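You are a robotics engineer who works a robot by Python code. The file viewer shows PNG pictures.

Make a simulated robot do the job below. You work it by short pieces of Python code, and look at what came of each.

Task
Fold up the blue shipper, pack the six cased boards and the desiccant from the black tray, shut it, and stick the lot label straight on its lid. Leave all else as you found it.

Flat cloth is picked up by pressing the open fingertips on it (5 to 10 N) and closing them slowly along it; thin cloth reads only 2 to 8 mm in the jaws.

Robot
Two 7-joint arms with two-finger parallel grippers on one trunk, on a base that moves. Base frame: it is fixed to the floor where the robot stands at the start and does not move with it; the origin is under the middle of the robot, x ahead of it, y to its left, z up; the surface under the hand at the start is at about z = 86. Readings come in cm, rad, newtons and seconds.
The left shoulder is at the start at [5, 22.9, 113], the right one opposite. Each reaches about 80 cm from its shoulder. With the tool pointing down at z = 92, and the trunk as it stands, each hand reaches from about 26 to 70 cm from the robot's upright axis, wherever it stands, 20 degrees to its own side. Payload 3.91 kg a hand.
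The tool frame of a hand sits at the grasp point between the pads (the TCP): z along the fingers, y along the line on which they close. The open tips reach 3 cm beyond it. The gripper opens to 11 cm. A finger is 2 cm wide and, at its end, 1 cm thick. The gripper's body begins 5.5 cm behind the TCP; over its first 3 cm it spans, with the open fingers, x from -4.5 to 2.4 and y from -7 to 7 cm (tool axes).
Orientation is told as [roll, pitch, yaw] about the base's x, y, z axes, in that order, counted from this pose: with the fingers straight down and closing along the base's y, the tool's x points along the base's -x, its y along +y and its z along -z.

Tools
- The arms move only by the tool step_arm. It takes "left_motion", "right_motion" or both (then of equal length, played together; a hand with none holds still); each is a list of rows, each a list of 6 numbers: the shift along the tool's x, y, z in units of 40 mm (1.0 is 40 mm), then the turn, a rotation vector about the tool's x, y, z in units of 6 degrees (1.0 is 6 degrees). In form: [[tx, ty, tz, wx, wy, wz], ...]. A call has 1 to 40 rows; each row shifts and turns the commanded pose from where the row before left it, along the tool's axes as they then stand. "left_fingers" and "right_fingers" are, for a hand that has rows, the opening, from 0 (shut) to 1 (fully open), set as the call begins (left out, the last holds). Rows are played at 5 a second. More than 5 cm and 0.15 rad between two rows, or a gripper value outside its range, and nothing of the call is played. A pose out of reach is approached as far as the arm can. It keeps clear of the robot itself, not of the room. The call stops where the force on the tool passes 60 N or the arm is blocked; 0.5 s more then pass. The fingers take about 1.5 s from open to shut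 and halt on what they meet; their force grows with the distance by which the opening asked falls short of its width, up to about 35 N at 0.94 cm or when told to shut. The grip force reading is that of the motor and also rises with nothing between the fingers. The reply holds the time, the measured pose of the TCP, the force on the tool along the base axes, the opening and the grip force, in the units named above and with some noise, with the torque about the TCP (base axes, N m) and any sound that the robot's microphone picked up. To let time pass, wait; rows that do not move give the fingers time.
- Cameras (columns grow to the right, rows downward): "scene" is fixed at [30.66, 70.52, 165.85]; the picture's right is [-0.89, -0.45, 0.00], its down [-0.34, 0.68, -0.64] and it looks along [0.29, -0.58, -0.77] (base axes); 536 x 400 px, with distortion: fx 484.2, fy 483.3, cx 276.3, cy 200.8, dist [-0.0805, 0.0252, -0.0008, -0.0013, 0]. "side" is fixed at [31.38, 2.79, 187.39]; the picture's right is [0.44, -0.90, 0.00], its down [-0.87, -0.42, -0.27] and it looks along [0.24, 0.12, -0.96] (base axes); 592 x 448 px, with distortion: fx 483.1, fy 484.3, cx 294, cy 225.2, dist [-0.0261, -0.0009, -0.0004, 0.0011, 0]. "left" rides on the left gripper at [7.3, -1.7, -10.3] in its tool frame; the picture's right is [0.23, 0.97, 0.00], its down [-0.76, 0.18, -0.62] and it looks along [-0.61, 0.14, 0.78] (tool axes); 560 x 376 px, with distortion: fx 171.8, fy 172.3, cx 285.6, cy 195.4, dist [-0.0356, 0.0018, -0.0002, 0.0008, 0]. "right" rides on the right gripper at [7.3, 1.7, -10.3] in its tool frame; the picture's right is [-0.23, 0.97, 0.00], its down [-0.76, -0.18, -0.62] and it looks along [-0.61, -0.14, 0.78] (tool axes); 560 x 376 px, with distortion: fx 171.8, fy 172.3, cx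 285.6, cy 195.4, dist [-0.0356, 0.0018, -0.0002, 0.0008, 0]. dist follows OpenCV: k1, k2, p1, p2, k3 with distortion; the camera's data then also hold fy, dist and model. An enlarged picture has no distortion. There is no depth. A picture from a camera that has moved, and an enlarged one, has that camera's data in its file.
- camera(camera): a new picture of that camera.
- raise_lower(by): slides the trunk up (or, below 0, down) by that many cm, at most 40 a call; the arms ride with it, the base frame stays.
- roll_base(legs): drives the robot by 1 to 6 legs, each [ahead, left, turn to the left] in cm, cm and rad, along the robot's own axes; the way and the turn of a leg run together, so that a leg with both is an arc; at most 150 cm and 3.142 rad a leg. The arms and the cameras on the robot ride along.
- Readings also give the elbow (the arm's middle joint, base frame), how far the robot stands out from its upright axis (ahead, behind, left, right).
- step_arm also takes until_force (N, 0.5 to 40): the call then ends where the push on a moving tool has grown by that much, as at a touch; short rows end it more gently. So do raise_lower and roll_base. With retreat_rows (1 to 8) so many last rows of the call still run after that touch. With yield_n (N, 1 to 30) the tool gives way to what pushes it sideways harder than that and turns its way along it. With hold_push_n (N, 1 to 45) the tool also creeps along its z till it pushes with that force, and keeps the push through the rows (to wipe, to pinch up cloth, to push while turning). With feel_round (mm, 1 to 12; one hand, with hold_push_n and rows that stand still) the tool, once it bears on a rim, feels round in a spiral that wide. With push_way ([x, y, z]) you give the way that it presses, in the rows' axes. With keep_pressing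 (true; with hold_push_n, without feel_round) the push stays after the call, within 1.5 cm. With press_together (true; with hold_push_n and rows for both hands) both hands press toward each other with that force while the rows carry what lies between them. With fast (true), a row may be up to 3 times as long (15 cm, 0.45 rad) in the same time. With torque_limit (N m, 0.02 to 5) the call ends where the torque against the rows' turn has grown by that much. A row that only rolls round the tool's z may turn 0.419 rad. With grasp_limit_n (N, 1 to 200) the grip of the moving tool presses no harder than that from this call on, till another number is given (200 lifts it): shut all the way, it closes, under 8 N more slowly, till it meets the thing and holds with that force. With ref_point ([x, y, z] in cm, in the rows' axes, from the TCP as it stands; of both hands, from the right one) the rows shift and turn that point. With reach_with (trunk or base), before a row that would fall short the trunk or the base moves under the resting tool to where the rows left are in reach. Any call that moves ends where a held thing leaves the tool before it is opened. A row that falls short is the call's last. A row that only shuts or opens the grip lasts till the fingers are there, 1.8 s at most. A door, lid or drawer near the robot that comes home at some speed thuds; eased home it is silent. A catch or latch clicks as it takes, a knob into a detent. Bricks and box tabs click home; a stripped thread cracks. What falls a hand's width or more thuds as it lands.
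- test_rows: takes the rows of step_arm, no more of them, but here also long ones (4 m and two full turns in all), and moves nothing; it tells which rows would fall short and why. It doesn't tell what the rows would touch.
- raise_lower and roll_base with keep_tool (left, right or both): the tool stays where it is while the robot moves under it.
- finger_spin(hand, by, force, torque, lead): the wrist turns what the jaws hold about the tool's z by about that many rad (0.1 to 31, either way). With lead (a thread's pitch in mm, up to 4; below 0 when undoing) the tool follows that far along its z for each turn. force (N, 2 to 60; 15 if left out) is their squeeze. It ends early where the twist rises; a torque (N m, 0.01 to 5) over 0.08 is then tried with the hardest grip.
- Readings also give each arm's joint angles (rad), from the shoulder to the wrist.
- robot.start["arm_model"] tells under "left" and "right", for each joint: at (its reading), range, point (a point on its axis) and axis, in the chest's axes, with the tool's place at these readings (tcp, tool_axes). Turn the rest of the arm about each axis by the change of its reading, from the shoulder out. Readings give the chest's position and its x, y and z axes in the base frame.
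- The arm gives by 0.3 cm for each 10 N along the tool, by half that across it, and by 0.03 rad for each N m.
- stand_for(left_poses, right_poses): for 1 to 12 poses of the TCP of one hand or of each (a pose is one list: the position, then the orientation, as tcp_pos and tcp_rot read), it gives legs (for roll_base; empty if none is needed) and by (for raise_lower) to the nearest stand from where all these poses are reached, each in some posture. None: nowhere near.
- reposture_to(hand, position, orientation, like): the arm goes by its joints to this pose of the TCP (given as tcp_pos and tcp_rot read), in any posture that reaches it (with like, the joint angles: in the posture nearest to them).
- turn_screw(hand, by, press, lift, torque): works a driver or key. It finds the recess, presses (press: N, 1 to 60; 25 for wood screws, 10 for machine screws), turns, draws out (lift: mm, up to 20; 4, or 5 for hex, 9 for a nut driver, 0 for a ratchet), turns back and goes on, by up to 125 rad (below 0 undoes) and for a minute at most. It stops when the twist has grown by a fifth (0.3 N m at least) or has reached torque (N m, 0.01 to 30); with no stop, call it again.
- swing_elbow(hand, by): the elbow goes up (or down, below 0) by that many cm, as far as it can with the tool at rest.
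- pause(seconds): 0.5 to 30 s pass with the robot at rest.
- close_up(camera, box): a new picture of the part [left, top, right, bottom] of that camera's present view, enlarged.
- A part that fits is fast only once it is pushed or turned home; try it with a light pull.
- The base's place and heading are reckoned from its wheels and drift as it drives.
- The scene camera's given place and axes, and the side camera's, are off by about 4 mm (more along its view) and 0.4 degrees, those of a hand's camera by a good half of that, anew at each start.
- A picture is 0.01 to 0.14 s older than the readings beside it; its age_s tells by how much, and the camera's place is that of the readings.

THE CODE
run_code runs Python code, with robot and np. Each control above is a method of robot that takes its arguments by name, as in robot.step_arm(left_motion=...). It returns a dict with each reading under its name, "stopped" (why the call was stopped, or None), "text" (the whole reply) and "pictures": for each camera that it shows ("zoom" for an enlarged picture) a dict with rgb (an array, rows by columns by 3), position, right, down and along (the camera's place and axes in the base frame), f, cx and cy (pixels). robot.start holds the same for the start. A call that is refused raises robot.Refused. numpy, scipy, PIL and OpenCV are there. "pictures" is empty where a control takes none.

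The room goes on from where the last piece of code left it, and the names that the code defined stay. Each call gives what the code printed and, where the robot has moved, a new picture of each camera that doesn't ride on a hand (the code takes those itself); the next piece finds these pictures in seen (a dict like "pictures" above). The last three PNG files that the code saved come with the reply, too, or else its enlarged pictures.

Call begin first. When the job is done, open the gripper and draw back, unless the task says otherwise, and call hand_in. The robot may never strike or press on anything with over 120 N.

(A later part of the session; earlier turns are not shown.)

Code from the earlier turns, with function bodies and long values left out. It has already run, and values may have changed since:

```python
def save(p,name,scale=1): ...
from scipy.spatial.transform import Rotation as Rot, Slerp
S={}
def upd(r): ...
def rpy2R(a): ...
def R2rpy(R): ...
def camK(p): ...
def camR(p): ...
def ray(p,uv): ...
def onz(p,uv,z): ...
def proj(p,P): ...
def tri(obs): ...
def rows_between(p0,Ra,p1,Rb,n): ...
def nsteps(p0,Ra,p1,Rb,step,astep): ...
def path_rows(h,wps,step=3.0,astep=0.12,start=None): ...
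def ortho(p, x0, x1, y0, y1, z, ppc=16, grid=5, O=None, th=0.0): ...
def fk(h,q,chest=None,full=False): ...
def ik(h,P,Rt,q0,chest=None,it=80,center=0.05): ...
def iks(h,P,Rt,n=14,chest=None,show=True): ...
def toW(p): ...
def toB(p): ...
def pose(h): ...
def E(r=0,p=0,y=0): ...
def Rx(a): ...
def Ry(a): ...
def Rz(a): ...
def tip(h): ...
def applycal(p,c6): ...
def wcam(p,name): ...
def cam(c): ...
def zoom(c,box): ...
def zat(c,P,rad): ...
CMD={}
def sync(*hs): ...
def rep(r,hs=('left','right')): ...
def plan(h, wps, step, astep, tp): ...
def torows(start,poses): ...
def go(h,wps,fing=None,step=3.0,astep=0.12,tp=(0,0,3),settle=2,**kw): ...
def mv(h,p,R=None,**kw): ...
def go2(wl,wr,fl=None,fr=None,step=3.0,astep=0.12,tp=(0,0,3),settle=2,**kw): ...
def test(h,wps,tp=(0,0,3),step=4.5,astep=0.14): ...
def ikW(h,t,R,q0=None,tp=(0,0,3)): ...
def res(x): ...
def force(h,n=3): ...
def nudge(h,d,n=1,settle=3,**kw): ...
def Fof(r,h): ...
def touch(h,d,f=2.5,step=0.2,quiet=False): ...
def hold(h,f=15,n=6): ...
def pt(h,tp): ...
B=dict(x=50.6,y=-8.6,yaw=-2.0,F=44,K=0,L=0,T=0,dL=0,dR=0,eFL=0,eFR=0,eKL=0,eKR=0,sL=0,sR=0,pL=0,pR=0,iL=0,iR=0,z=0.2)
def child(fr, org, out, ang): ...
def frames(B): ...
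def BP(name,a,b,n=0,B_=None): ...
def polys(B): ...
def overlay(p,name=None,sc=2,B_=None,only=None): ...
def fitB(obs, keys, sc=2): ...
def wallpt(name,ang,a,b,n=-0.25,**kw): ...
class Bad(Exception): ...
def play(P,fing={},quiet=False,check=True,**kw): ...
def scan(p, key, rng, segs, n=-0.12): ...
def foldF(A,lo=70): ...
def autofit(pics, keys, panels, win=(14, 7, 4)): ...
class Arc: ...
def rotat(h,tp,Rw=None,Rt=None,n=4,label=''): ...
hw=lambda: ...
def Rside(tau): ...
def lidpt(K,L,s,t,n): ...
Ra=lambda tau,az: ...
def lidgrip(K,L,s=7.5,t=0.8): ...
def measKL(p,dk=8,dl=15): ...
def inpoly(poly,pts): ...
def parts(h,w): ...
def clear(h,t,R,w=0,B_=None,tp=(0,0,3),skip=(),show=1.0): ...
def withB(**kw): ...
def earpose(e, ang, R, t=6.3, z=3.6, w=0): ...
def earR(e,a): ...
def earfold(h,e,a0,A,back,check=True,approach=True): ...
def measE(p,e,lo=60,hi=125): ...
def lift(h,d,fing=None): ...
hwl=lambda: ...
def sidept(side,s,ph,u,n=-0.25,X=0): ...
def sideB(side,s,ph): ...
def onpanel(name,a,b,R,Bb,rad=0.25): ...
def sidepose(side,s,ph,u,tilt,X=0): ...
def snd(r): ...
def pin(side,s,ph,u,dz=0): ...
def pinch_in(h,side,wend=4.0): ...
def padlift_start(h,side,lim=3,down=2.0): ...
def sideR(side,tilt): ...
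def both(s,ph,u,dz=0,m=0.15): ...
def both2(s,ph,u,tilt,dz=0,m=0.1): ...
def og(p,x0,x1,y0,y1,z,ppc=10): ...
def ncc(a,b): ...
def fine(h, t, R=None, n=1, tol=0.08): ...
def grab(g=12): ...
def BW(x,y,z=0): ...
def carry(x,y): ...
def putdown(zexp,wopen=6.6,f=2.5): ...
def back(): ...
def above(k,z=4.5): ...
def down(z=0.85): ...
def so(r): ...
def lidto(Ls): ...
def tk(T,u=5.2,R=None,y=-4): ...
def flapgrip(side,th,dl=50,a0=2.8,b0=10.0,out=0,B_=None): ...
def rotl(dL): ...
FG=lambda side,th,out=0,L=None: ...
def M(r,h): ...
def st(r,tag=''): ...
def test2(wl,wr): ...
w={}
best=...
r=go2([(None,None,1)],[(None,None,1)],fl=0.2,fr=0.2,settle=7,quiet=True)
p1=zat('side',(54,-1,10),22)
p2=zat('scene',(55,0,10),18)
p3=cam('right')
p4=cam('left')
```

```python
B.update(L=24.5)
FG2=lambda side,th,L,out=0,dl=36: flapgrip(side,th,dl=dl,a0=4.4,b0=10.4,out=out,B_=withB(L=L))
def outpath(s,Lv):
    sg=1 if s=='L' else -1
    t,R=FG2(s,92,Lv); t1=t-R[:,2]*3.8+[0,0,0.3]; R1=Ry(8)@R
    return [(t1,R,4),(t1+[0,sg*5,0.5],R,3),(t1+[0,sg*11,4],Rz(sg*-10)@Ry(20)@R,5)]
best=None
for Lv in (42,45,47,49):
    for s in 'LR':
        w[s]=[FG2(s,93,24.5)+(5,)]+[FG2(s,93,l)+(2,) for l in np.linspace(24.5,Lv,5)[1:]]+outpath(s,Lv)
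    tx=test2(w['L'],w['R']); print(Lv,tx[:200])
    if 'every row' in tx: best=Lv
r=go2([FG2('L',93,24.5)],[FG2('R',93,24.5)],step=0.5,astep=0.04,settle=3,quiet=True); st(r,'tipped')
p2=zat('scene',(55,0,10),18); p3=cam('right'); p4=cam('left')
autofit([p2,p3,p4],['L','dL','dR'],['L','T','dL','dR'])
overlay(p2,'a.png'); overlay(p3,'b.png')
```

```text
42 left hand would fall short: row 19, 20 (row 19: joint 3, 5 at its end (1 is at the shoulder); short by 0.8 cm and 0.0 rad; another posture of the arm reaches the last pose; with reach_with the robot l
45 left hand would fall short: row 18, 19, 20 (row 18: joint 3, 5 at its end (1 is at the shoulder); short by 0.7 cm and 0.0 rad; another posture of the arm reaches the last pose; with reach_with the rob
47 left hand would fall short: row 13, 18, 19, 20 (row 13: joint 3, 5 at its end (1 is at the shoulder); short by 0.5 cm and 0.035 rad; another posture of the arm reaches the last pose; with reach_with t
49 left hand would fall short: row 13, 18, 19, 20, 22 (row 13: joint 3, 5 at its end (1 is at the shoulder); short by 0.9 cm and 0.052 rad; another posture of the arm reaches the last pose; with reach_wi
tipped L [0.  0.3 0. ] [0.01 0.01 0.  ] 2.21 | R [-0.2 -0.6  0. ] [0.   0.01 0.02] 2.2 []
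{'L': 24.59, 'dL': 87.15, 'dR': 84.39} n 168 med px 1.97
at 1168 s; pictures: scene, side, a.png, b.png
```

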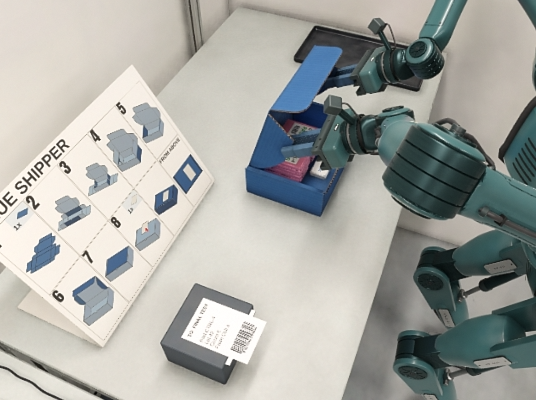

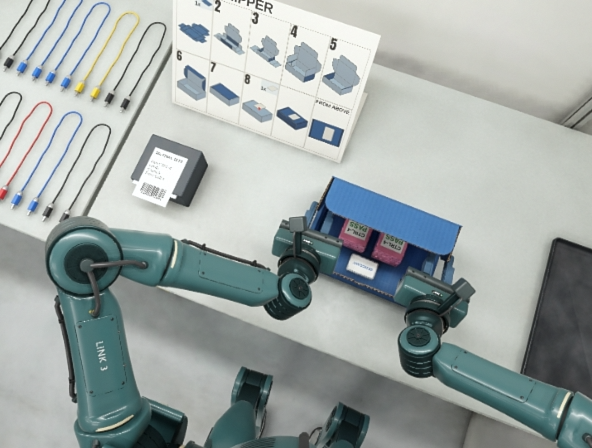

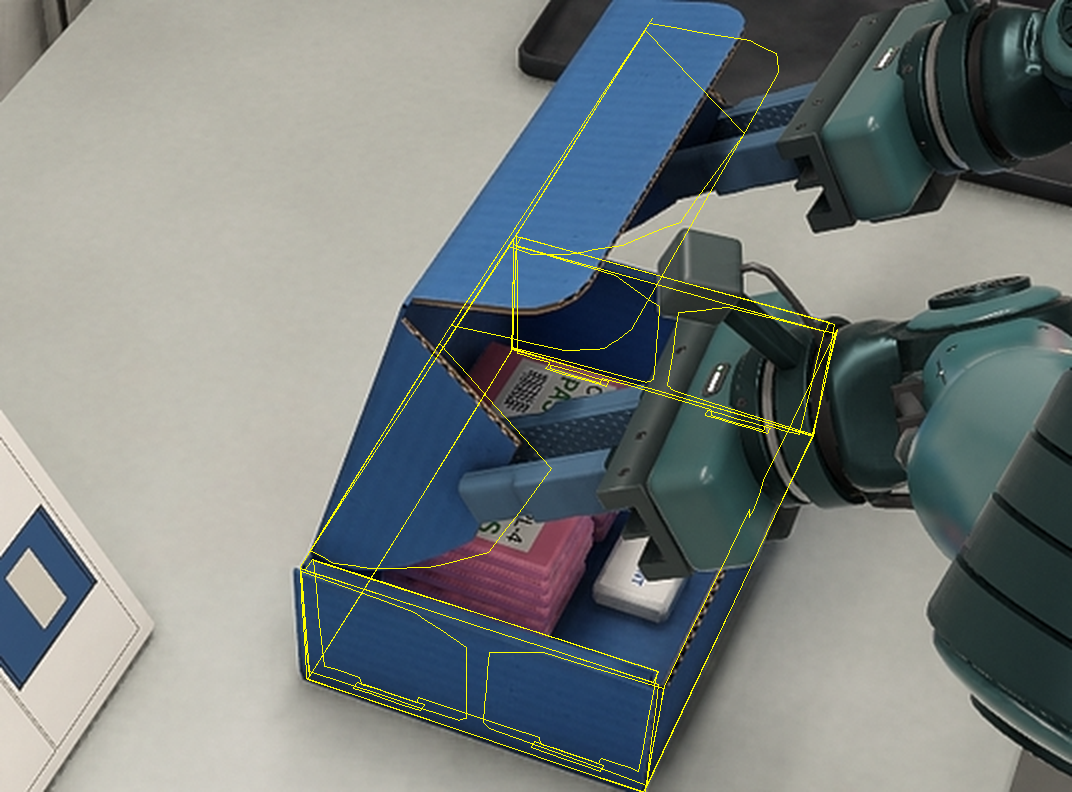

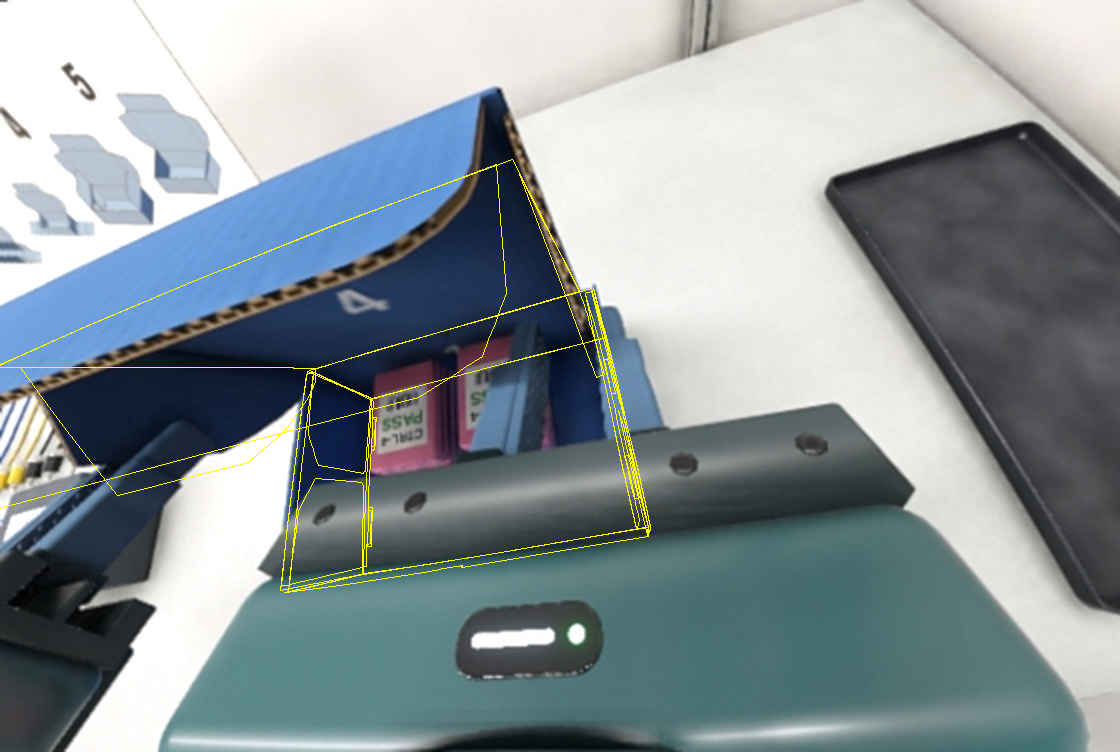

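```python
B.update(L=14,dL=83,dR=83)
p1=zat('side',(54,-1,10),22)
autofit([p1,p2,p3,p4],['x','y','yaw','L','T','dL','dR'],['L','T','dL','dR'])
Lc=B['L']
for h,s in(('left','L'),('right','R')):
    t,R=FG2(s,93,Lc); print(t.round(1),tip(h).round(1),clear(h,t,R,2.2,withB(**{'d'+s:93}),skip=('d'+s,),show=2))
r=go2([FG2('L',93,Lc)],[FG2('R',93,Lc)],step=0.4,astep=0.04,settle=3,quiet=True); st(r,'deeper')
p1=zat('side',(54,-1,10),22); p2=zat('scene',(55,0,10),18); p3=cam('right'); p4=cam('left')
autofit([p1,p2,p3,p4],['x','y','yaw','L','dL','dR'],['L','T','dL','dR'],win=(24,14,7,4))
overlay(p2,'a.png'); overlay(p3,'b.png')
```

```text
{'x': 52.73, 'y': -0.9, 'yaw': -1.83, 'L': 16.52, 'T': 62.27, 'dL': 85.82, 'dR': 85.5} n 517 med px 1.28
[54.6 10.6 16.4] [53.8 10.4 15.7] [(1.3, 'body', 'T')]
[ 53.8 -12.5  16.4] [ 53.  -12.6  15.6] [(1.3, 'body', 'T')]
deeper L [-0.1  0.6  0.4] [0.01 0.01 0.02] 2.21 | R [ 0.2 -0.5  0.1] [-0.05 -0.02  0.  ] 2.2 []
{'x': 53.0, 'y': -1.06, 'yaw': -1.92, 'L': 12.32, 'dL': 83.37, 'dR': 86.38} n 513 med px 0.85
at 1169 s; pictures: scene, side, a.png, b.png
```

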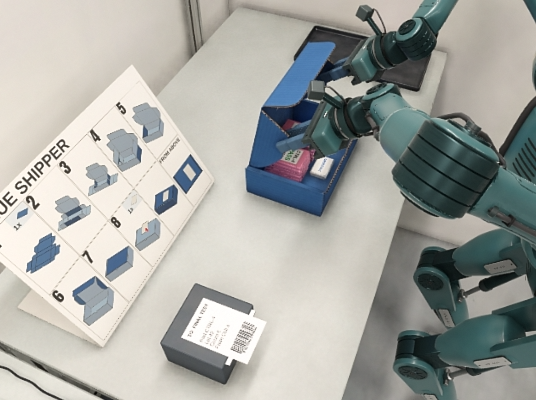

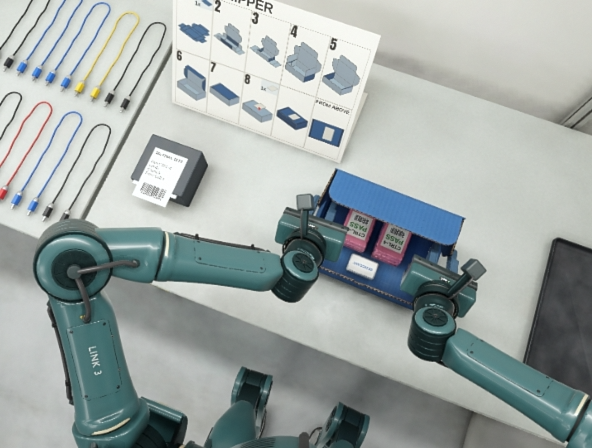

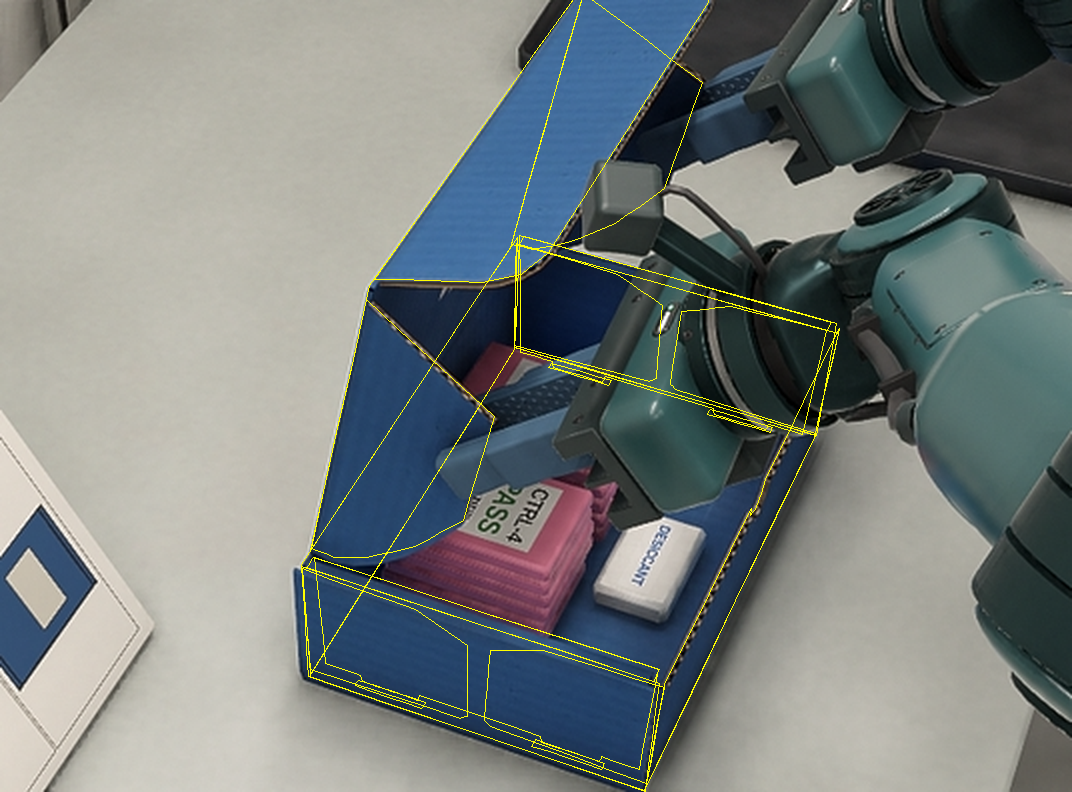

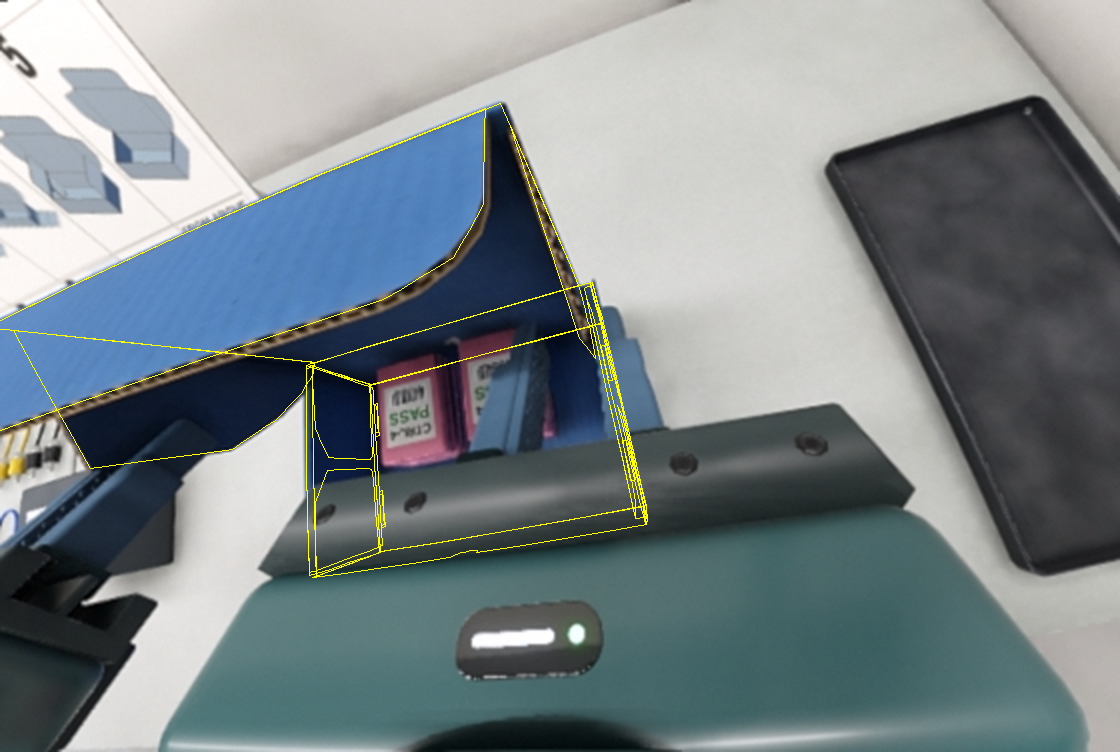

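```python
r=go2([FG2('L',93,9)],[FG2('R',93,9)],step=0.4,astep=0.04,settle=3,quiet=True); st(r,'deeper')
r=go2([(None,None,1)],[(None,None,1)],fl=0,fr=0,settle=7,quiet=True); st(r,'grip')
B.update(L=9,dL=92,dR=92)
p1=zat('side',(54,-1,10),22); p2=zat('scene',(55,0,12),18); p3=cam('right'); p4=cam('left')
autofit([p1,p2,p3,p4],['x','y','yaw','L','dL','dR'],['L','T','dL','dR'],win=(24,14,7,4))
overlay(p2,'a.png'); overlay(p3,'b.png')
for h,s in(('left','L'),('right','R')):
    o,D,H,N=frames(B)['d'+s]; d=tip(h)-o; print(h,'a,b,n',d@D,d@H,d@N)
```

```text
deeper L [-0.4  0.8 -0.2] [ 0.01 -0.01  0.02] 2.21 | R [-0.1 -0.7 -0.4] [-0.02  0.01 -0.03] 2.2 []
grip L [ 0.1 -0.6  0.5] [-0.05 -0.03 -0.18] 0.19 | R [-0.7  0.3 -0.1] [ 0.01 -0.    0.12] 0.2 []
{'x': 53.11, 'y': -1.1, 'yaw': -1.78, 'L': 6.36, 'dL': 91.03, 'dR': 93.91} n 483 med px 0.99
left a,b,n 4.7635964212652775 10.318991200497491 0.09063721277816914
right a,b,n 4.939081094905236 10.336202901470978 -0.24764296650831807
at 1173 s; pictures: scene, side, a.png, b.png
```

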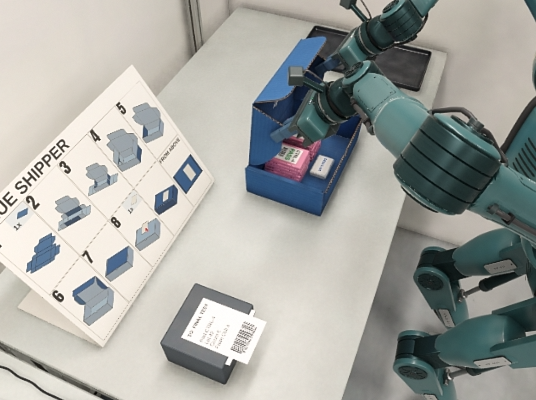

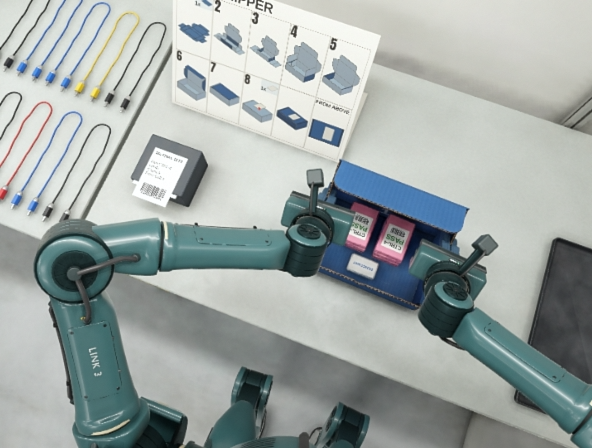

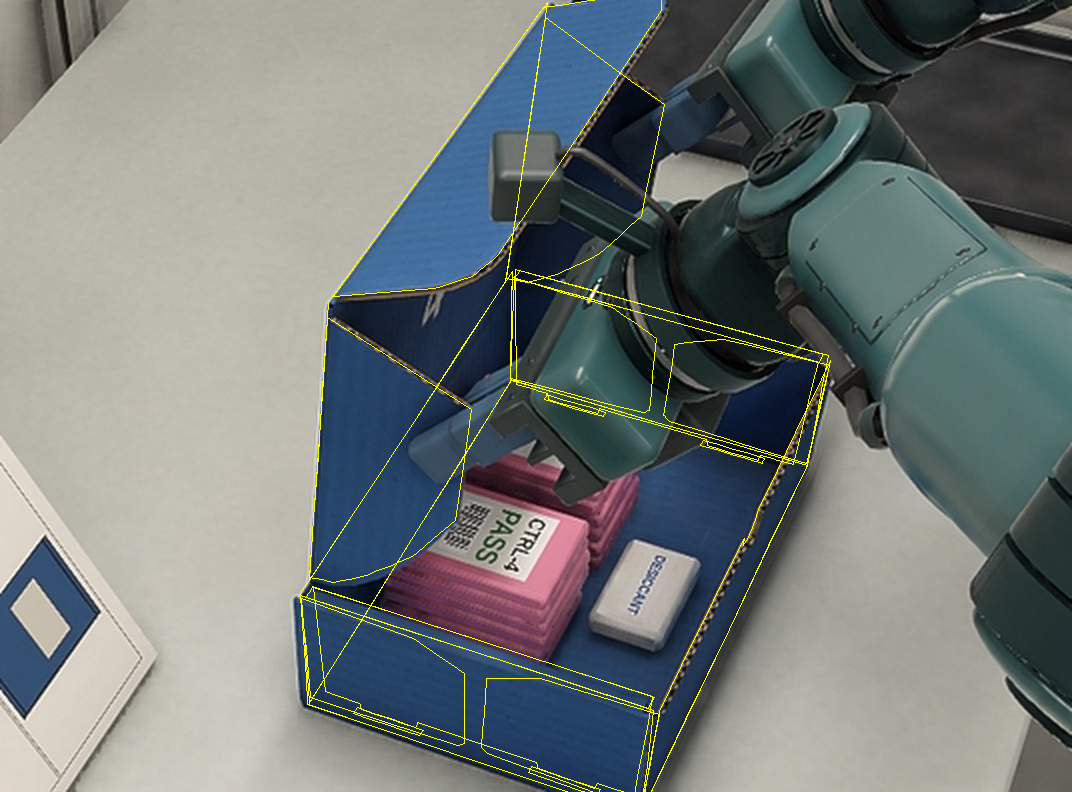

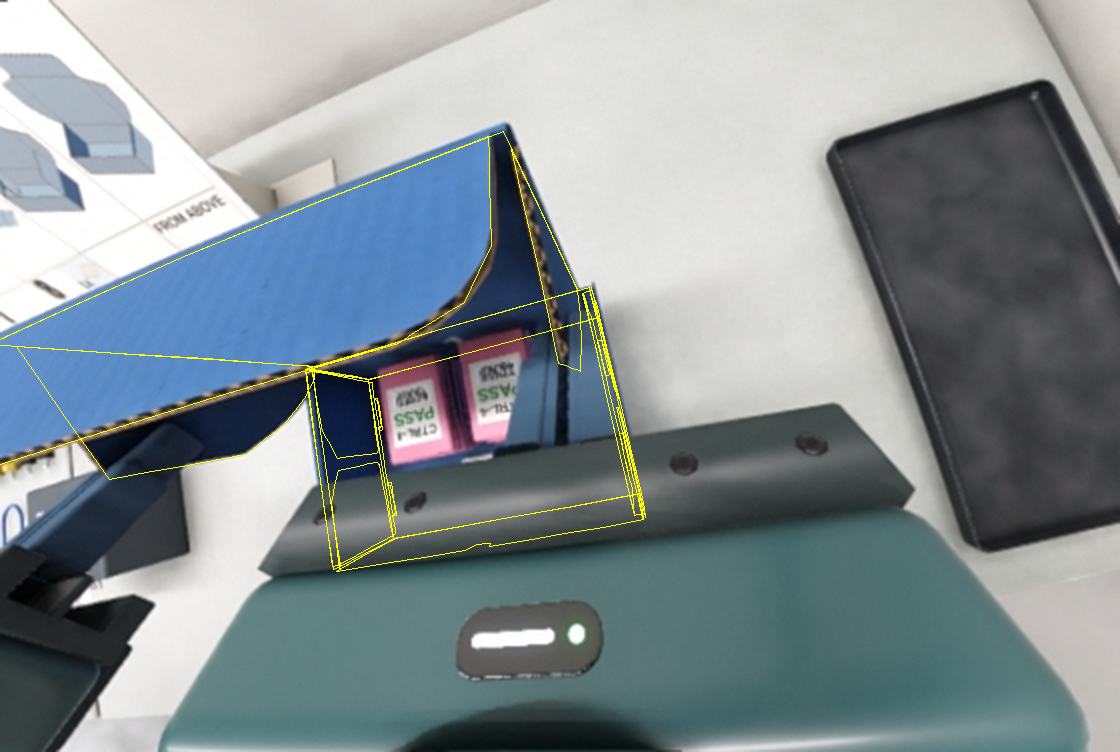

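```python
hp=BP('L',0,0); ax=Rz(B['yaw'])[:,1]; Lg=B['L']
G0={h:(CMD[h][0]+3*CMD[h][1][:,2],CMD[h][1]) for h in('left','right')}
def sw(h,L):
    Q=Rot.from_rotvec(-ax*np.radians(L-Lg)).as_matrix(); return hp+Q@(G0[h][0]-hp),Q@G0[h][1]
def outpath(h,Lv):
    sg=1 if h=='left' else -1
    t,R=sw(h,Lv); t1=t-R[:,2]*3.5+[0,0,0.3]
    return [(t1,Ry(5)@R,3),(t1+[-2.5,sg*1,1],Ry(20)@R,3),(t1+[-3,sg*7,2],Rz(sg*10)@Ry(30)@R,3),(t1+[-3,sg*14,5],Rz(sg*10)@Ry(55)@R,4)]
best=None
for Lv in (38,41,43,45):
    for h in ('left','right'):
        w[h]=[sw(h,l)+(2,) for l in np.linspace(Lg,Lv,6)[1:]]+outpath(h,Lv)
    tx=test2(w['left'],w['right']); print(Lv,tx[:200])
    if 'every row' in tx: best=Lv
for L in np.linspace(Lg,best,6)[1:]:
    r=go2([sw('left',L)+(4,)],[sw('right',L)+(4,)],settle=3,quiet=True); st(r,round(L,1))
    if max(np.linalg.norm(Fof(r,h)) for h in('left','right'))>10: break
B['L']=L
p2=zat('scene',(55,0,10),18); overlay(p2,'a.png'); overlay(cam('right'),'b.png')
```

```text
38 every row is in reach
41 every row is in reach
43 every row is in reach
45 left hand would fall short: row 10 (row 10: joint 3, 5 at its end (1 is at the shoulder); short by 0.8 cm and 0.052 rad; another posture of the arm reaches the last pose; with reach_with the robot loo
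13.7 L [-0.1 -0.5  0.2] [-0.05 -0.06 -0.05] 0.19 | R [1.3 0.5 1.9] [-0.04 -0.19  0.08] 0.2 []
21.0 L [-0.5 -0.5 -0.1] [-0.09  0.05 -0.13] 0.19 | R [1.  0.3 2. ] [-0.02 -0.14  0.11] 0.2 []
28.3 L [-0.1 -1.   0.1] [-0.01 -0.03 -0.12] 0.19 | R [0.4 1.1 1.8] [-0.05 -0.01  0.1 ] 0.2 []
35.7 L [-0.3 -0.9  0.2] [ 0.04  0.05 -0.11] 0.19 | R [1.2 0.8 1.5] [-0.13  0.06  0.05] 0.2 []
43.0 L [0.1 0.5 0. ] [-0.1  -0.09 -0.11] 0.19 | R [-0.4  0.1  2.7] [-0.01  0.15  0.12] 0.2 []
at 1181 s; pictures: scene, side, a.png, b.png
```

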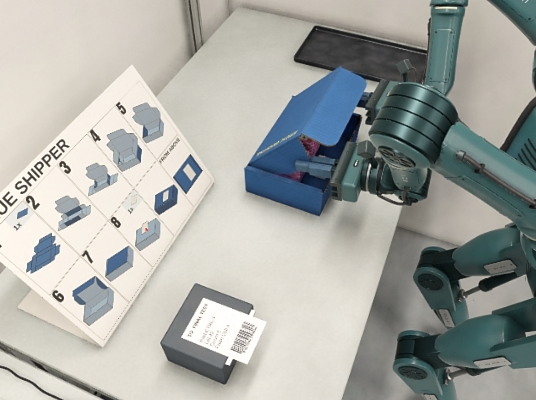

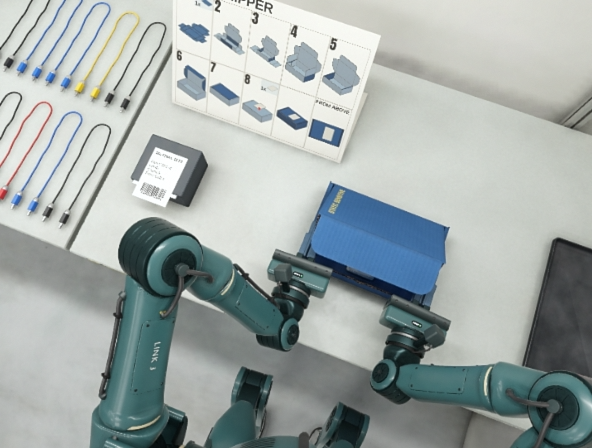

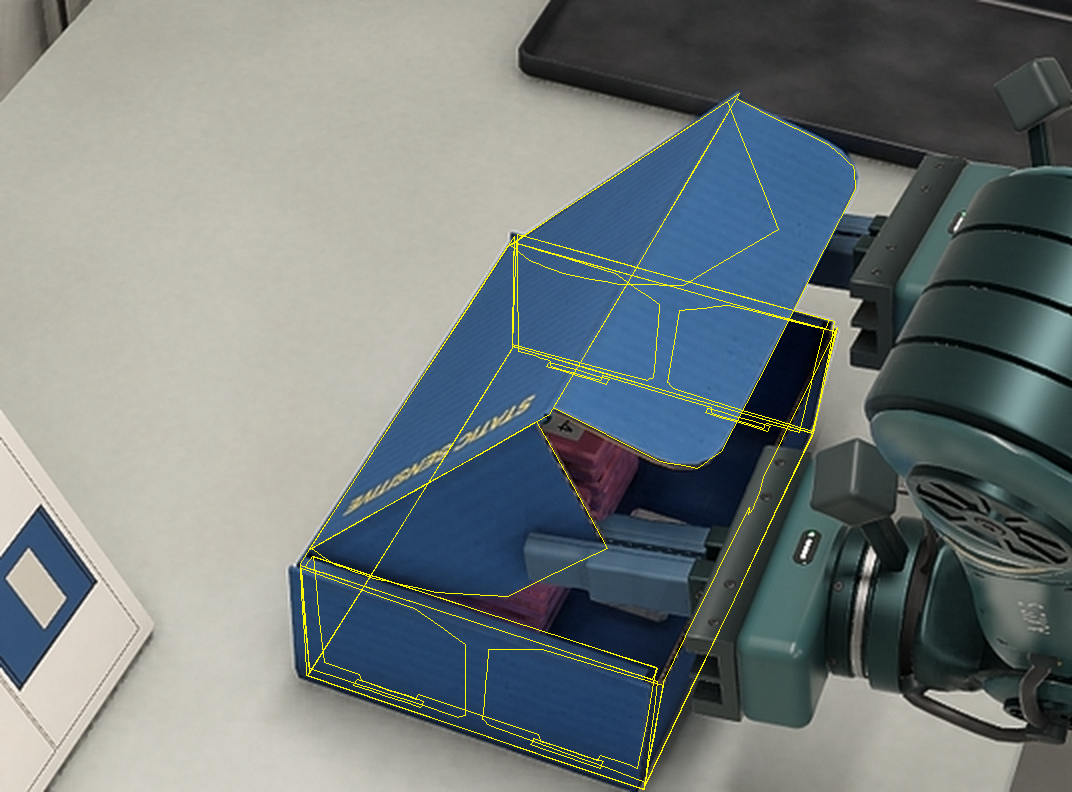

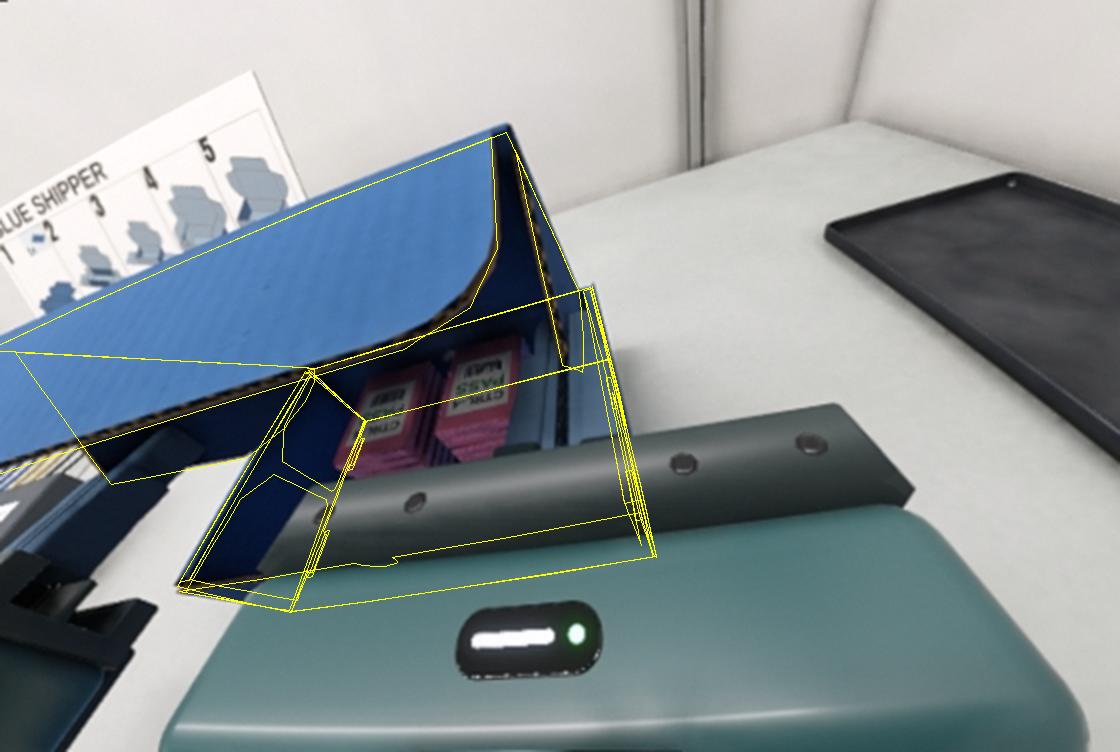

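```python
B.update(dL=90)
t,R=sw('left',43); t1=t-R[:,2]*3.5+[0,0,0.2]
pathL=[(t1,Ry(3)@R,5),(t1+[-3.0,1,0.5],Ry(15)@R,4),(t1+[-3,7,2],Rz(10)@Ry(28)@R,4),(t1+[-3,14,5],Rz(10)@Ry(55)@R,5)]
for p_,R_ in plan('left',pathL,3,0.12,(0,0,3))[::2]: print(clear('left',p_,R_,2.2,tp=(0,0,0),skip=('dL',),show=1.2))
r=go('left',[(None,None,1)],fing=0.2,settle=6,quiet=True); st(r,'open')
r=go('left',pathL,settle=2); st(r)
print(np.degrees(R2rpy(CMD['left'][1])),S['left_joint angles'])
p2=zat('scene',(55,0,10),18); overlay(p2,'a.png'); overlay(cam('left'),'b.png')
```

```text
[]
[]
[]
[]
[]
[]
[]
[]
[]
open L [-0.1  0.2 -0.2] [ 0.01 -0.01  0.04] 2.2 | R [-0.4  0.6  1.4] [-0.02  0.01  0.13] 0.2 []
left tip [45.07 24.38 17.79] rpy [   0.6   26.  -168.1] F [0.1 0.3 0.3] M [ 0.01 -0.02  0.  ] w 2.2 g 0.0 elb [19. 47. 41.]
 L [0.1 0.3 0.3] [ 0.01 -0.02  0.  ] 2.2 | R [-0.8  0.6  1.1] [-0.02  0.03  0.11] 0.2 []
[   1.06626765   25.58909175 -167.74191747] [2.379, 0.946, -2.138, 2.143, -1.573, 1.302, 1.325]
at 1188 s; pictures: scene, side, a.png, b.png
```

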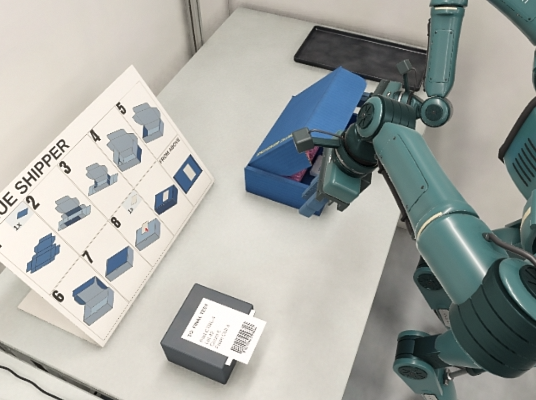

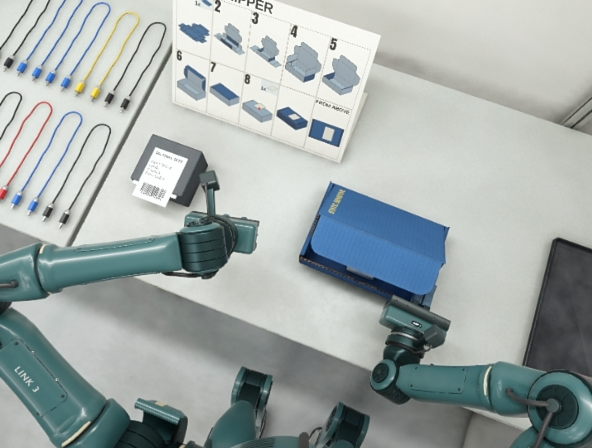

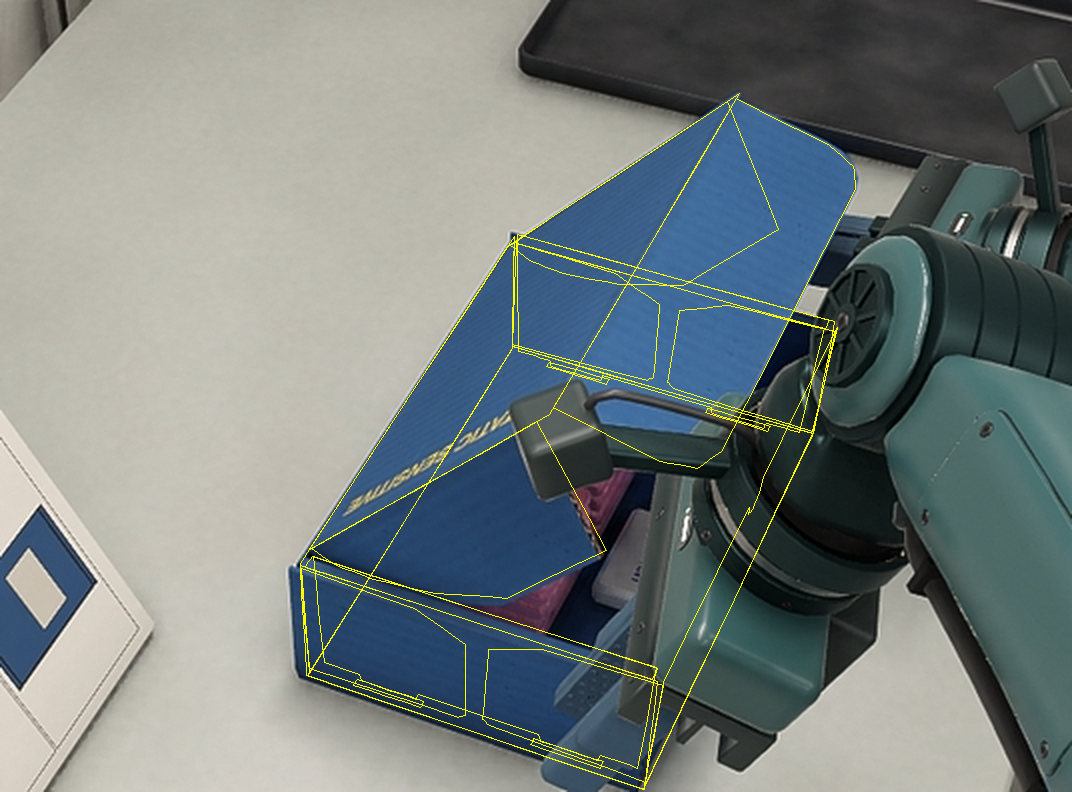

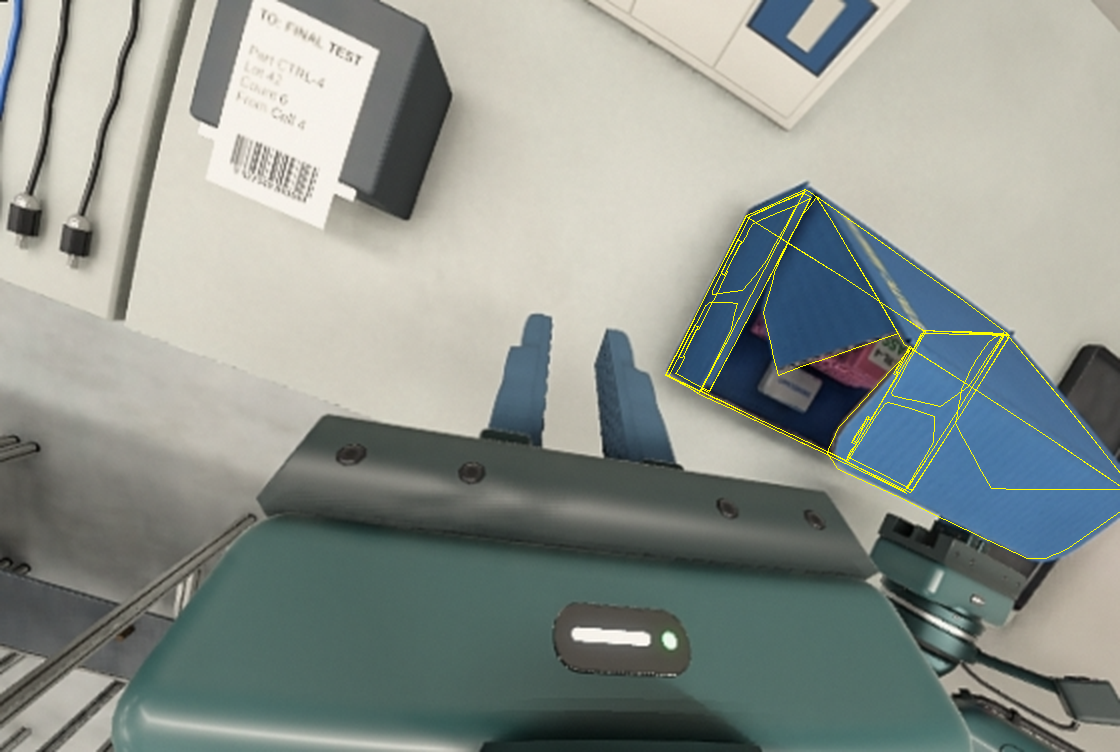

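```python
Rv=Rx(-10)@E(0,0,180)
def lp(L,b=12.5,y=2,R=None):
    R=Rv if R is None else R
    return onpanel('L',b,y,R,withB(L=L)),R
t,R=lp(43)
r=go('left',[([48,20,24],Ry(-10)@E(0,0,185)),([54,8,23],Rv),(t+[1,0,1.2],R)],fing=0,settle=3)
r=touch('left',np.array([-0.67,0,-0.74])*2.5,f=1.5,step=0.1); print(tip('left'),t); st(r)
t,R=sw('right',43); t1=t-R[:,2]*3.5+[0,0,0.2]
pathR=[(t1,Ry(3)@R,5),(t1+[-3.0,-1,0.5],Ry(15)@R,4),(t1+[-3,-7,2],Rz(-10)@Ry(28)@R,4),(t1+[-3,-14,5],Rz(-10)@Ry(55)@R,5)]
r=go('right',[(None,None,1)],fing=0.2,settle=6,quiet=True); st(r,'open')
r=go('right',pathR,settle=2); st(r)
p1=zat('side',(54,-1,10),20); p2=zat('scene',(55,0,10),18); p3=cam('right'); p4=cam('left')
B.update(dR=90); autofit([p1,p2,p3,p4],['x','y','yaw','L','T','dL','dR'],['L','T','dL','dR','F'])
overlay(p1,'a.png'); overlay(p3,'b.png')
```

```text
left tip [55.15  0.7  18.78] rpy [   9.5    0.2 -179.8] F [0.1 0.2 0.4] M [-0.01 -0.01  0.02] w 0.03 g 26.9 elb [33. 25. 39.]
left tip [54.03  0.73 17.52] rpy [   9.5    0.2 -179.8] F [0.6 0.1 0.5] M [ 0.02 -0.02  0.  ] w 0.03 g 26.6 elb [33. 26. 39.]
  !! stopped in row 18 (left hand): the force on the tool changed by as much as was asked; the commanded pose now lies on the row's line, as far along as the tool got
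[54.0264683   0.73151101 17.52126284] [54.02804621  0.87243555 17.55567121]
 L [0.6 0.1 0.5] [ 0.02 -0.02  0.  ] 0.03 | R [0.2 0.1 0.5] [-0.06  0.01  0.08] 0.2 []
open L [0.5 0.2 0.4] [-0.03 -0.02  0.02] 0.03 | R [-0.1  0.   0. ] [-0.02 -0.02 -0.01] 2.22 []
right tip [ 44.16 -26.06  17.63] rpy [  1.8  25.4 166.5] F [0.  0.2 0. ] M [-0.02 -0.02  0.04] w 2.22 g 0.0 elb [ 18. -48.  39.]
 L [ 1.1 -0.3  0.9] [-0.   -0.04 -0.04] 0.03 | R [0.  0.2 0. ] [-0.02 -0.02  0.04] 2.22 []
{'x': 53.29, 'y': -0.98, 'yaw': -1.03, 'L': 43.08, 'T': 60.56, 'dL': 87.03, 'dR': 83.08} n 421 med px 1.34
at 1201 s; pictures: scene, side, a.png, b.png
```

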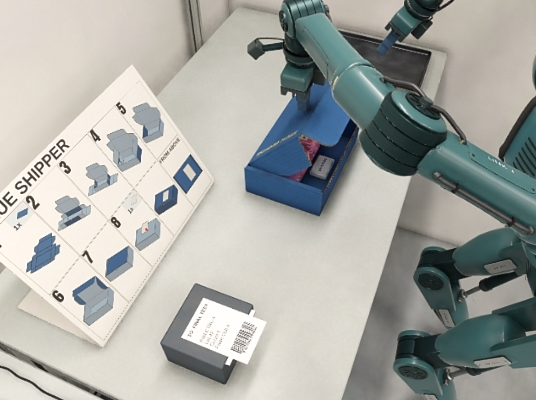

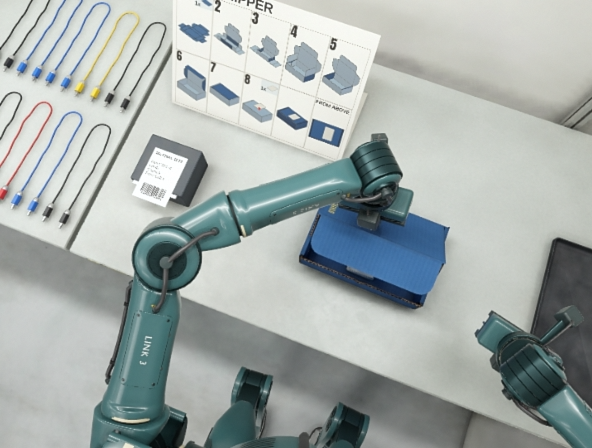

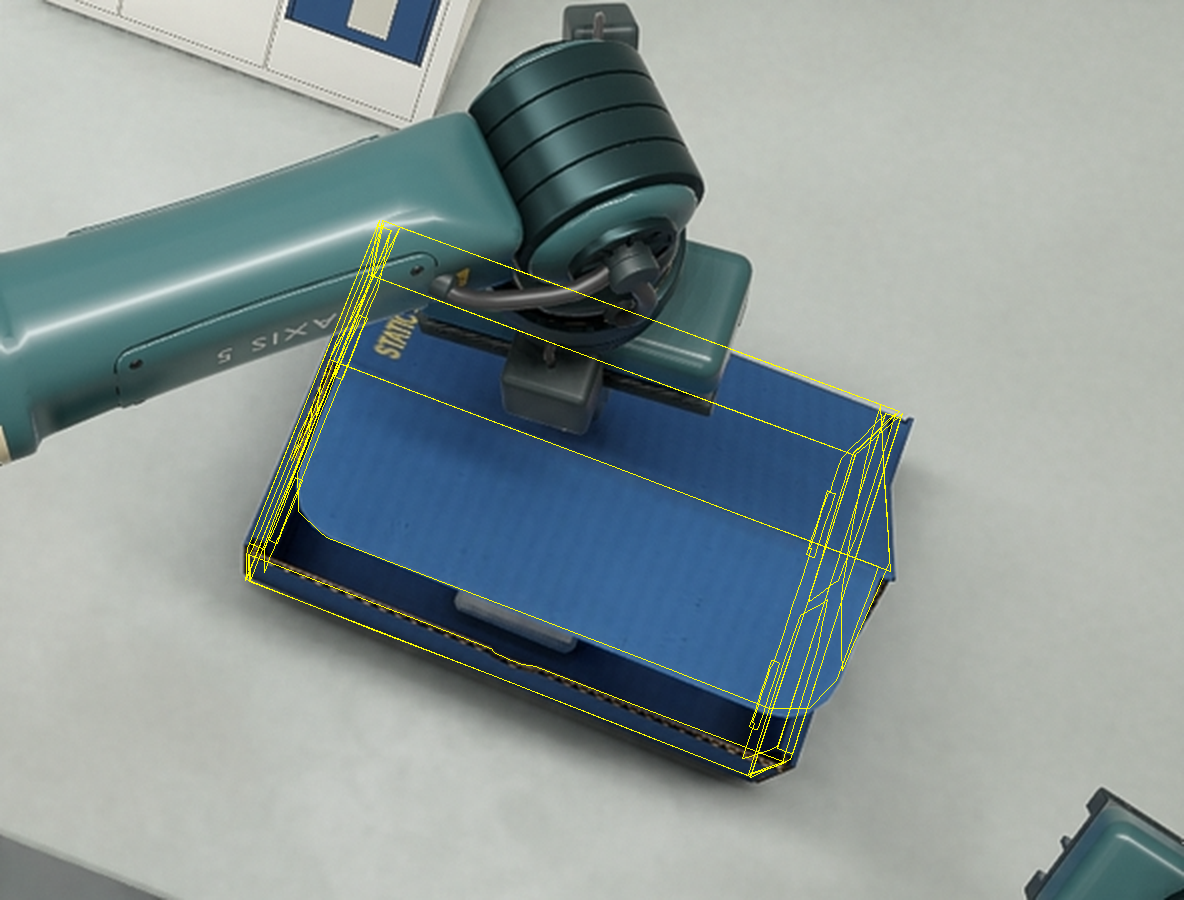

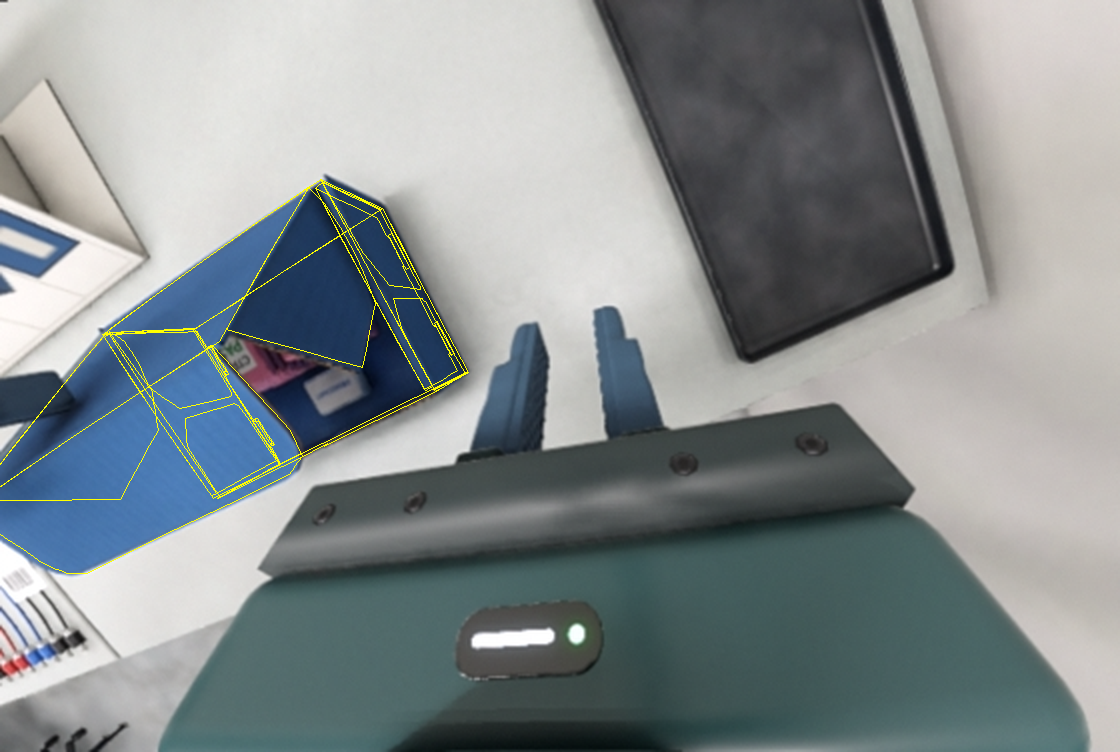

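```python
for L in (48,53,58,63,68,71):
    r=go('left',[lp(L)],step=0.3,settle=3,quiet=True); st(r,L)
    if np.linalg.norm(Fof(r,'left'))>9: break
B['L']=L
p3=cam('right'); overlay(p3,'a.png')
r=go('left',[lp(l) for l in (64,58,52,46)],step=0.4,settle=2,quiet=True); st(r,'back')
t=tip('left'); r=mv('left',t+[2,6,4],quiet=True)
B.update(L=58,dL=90,dR=90)
p1=zat('side',(54,-1,10),20); p2=zat('scene',(55,0,10),18); p3=cam('right'); p4=cam('left')
autofit([p1,p2,p3,p4],['x','y','yaw','L','T'],['L','T','F'],win=(24,14,7,4))
overlay(p1,'b.png'); overlay(p3,'c.png')
```

```text
48 L [ 0.4 -1.   0.8] [-0.04 -0.01 -0.02] 0.03 | R [-0.3 -0.3 -0.1] [ 0.01 -0.    0.01] 2.22 []
53 L [1.3 0.4 1.2] [-0.   -0.04  0.  ] 0.03 | R [ 0.1  0.  -0.1] [-0.02  0.    0.  ] 2.22 []
58 L [ 1.3 -0.3  1.4] [ 0.04 -0.02  0.01] 0.03 | R [-0.4 -0.2 -0.2] [-0.02 -0.01  0.02] 2.22 []
63 L [-0.1  1.4  1.7] [ 0.07  0.01 -0.04] 0.03 | R [ 0.  -0.1 -0.2] [ 0.    0.   -0.01] 2.22 []
68 L [ 1.2 -1.5  1.3] [-0.02  0.    0.01] 0.03 | R [ 0.1 -0.   0.4] [ 0.01 -0.03 -0.04] 2.22 []
71 L [ 0.6 -1.1  1.7] [-0.03 -0.01  0.03] 0.03 | R [-0.1  0.1  0.3] [0.02 0.01 0.  ] 2.22 []
back L [ 0.1 -0.   0.1] [-0.04  0.01  0.02] 0.03 | R [ 0.2 -0.6  0. ] [ 0.02  0.01 -0.01] 2.22 []
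{'x': 52.84, 'y': -1.11, 'yaw': -1.6, 'L': 62.48, 'T': 62.34} n 290 med px 0.68
at 1214 s; pictures: scene, side, a.png, b.png, c.png
```

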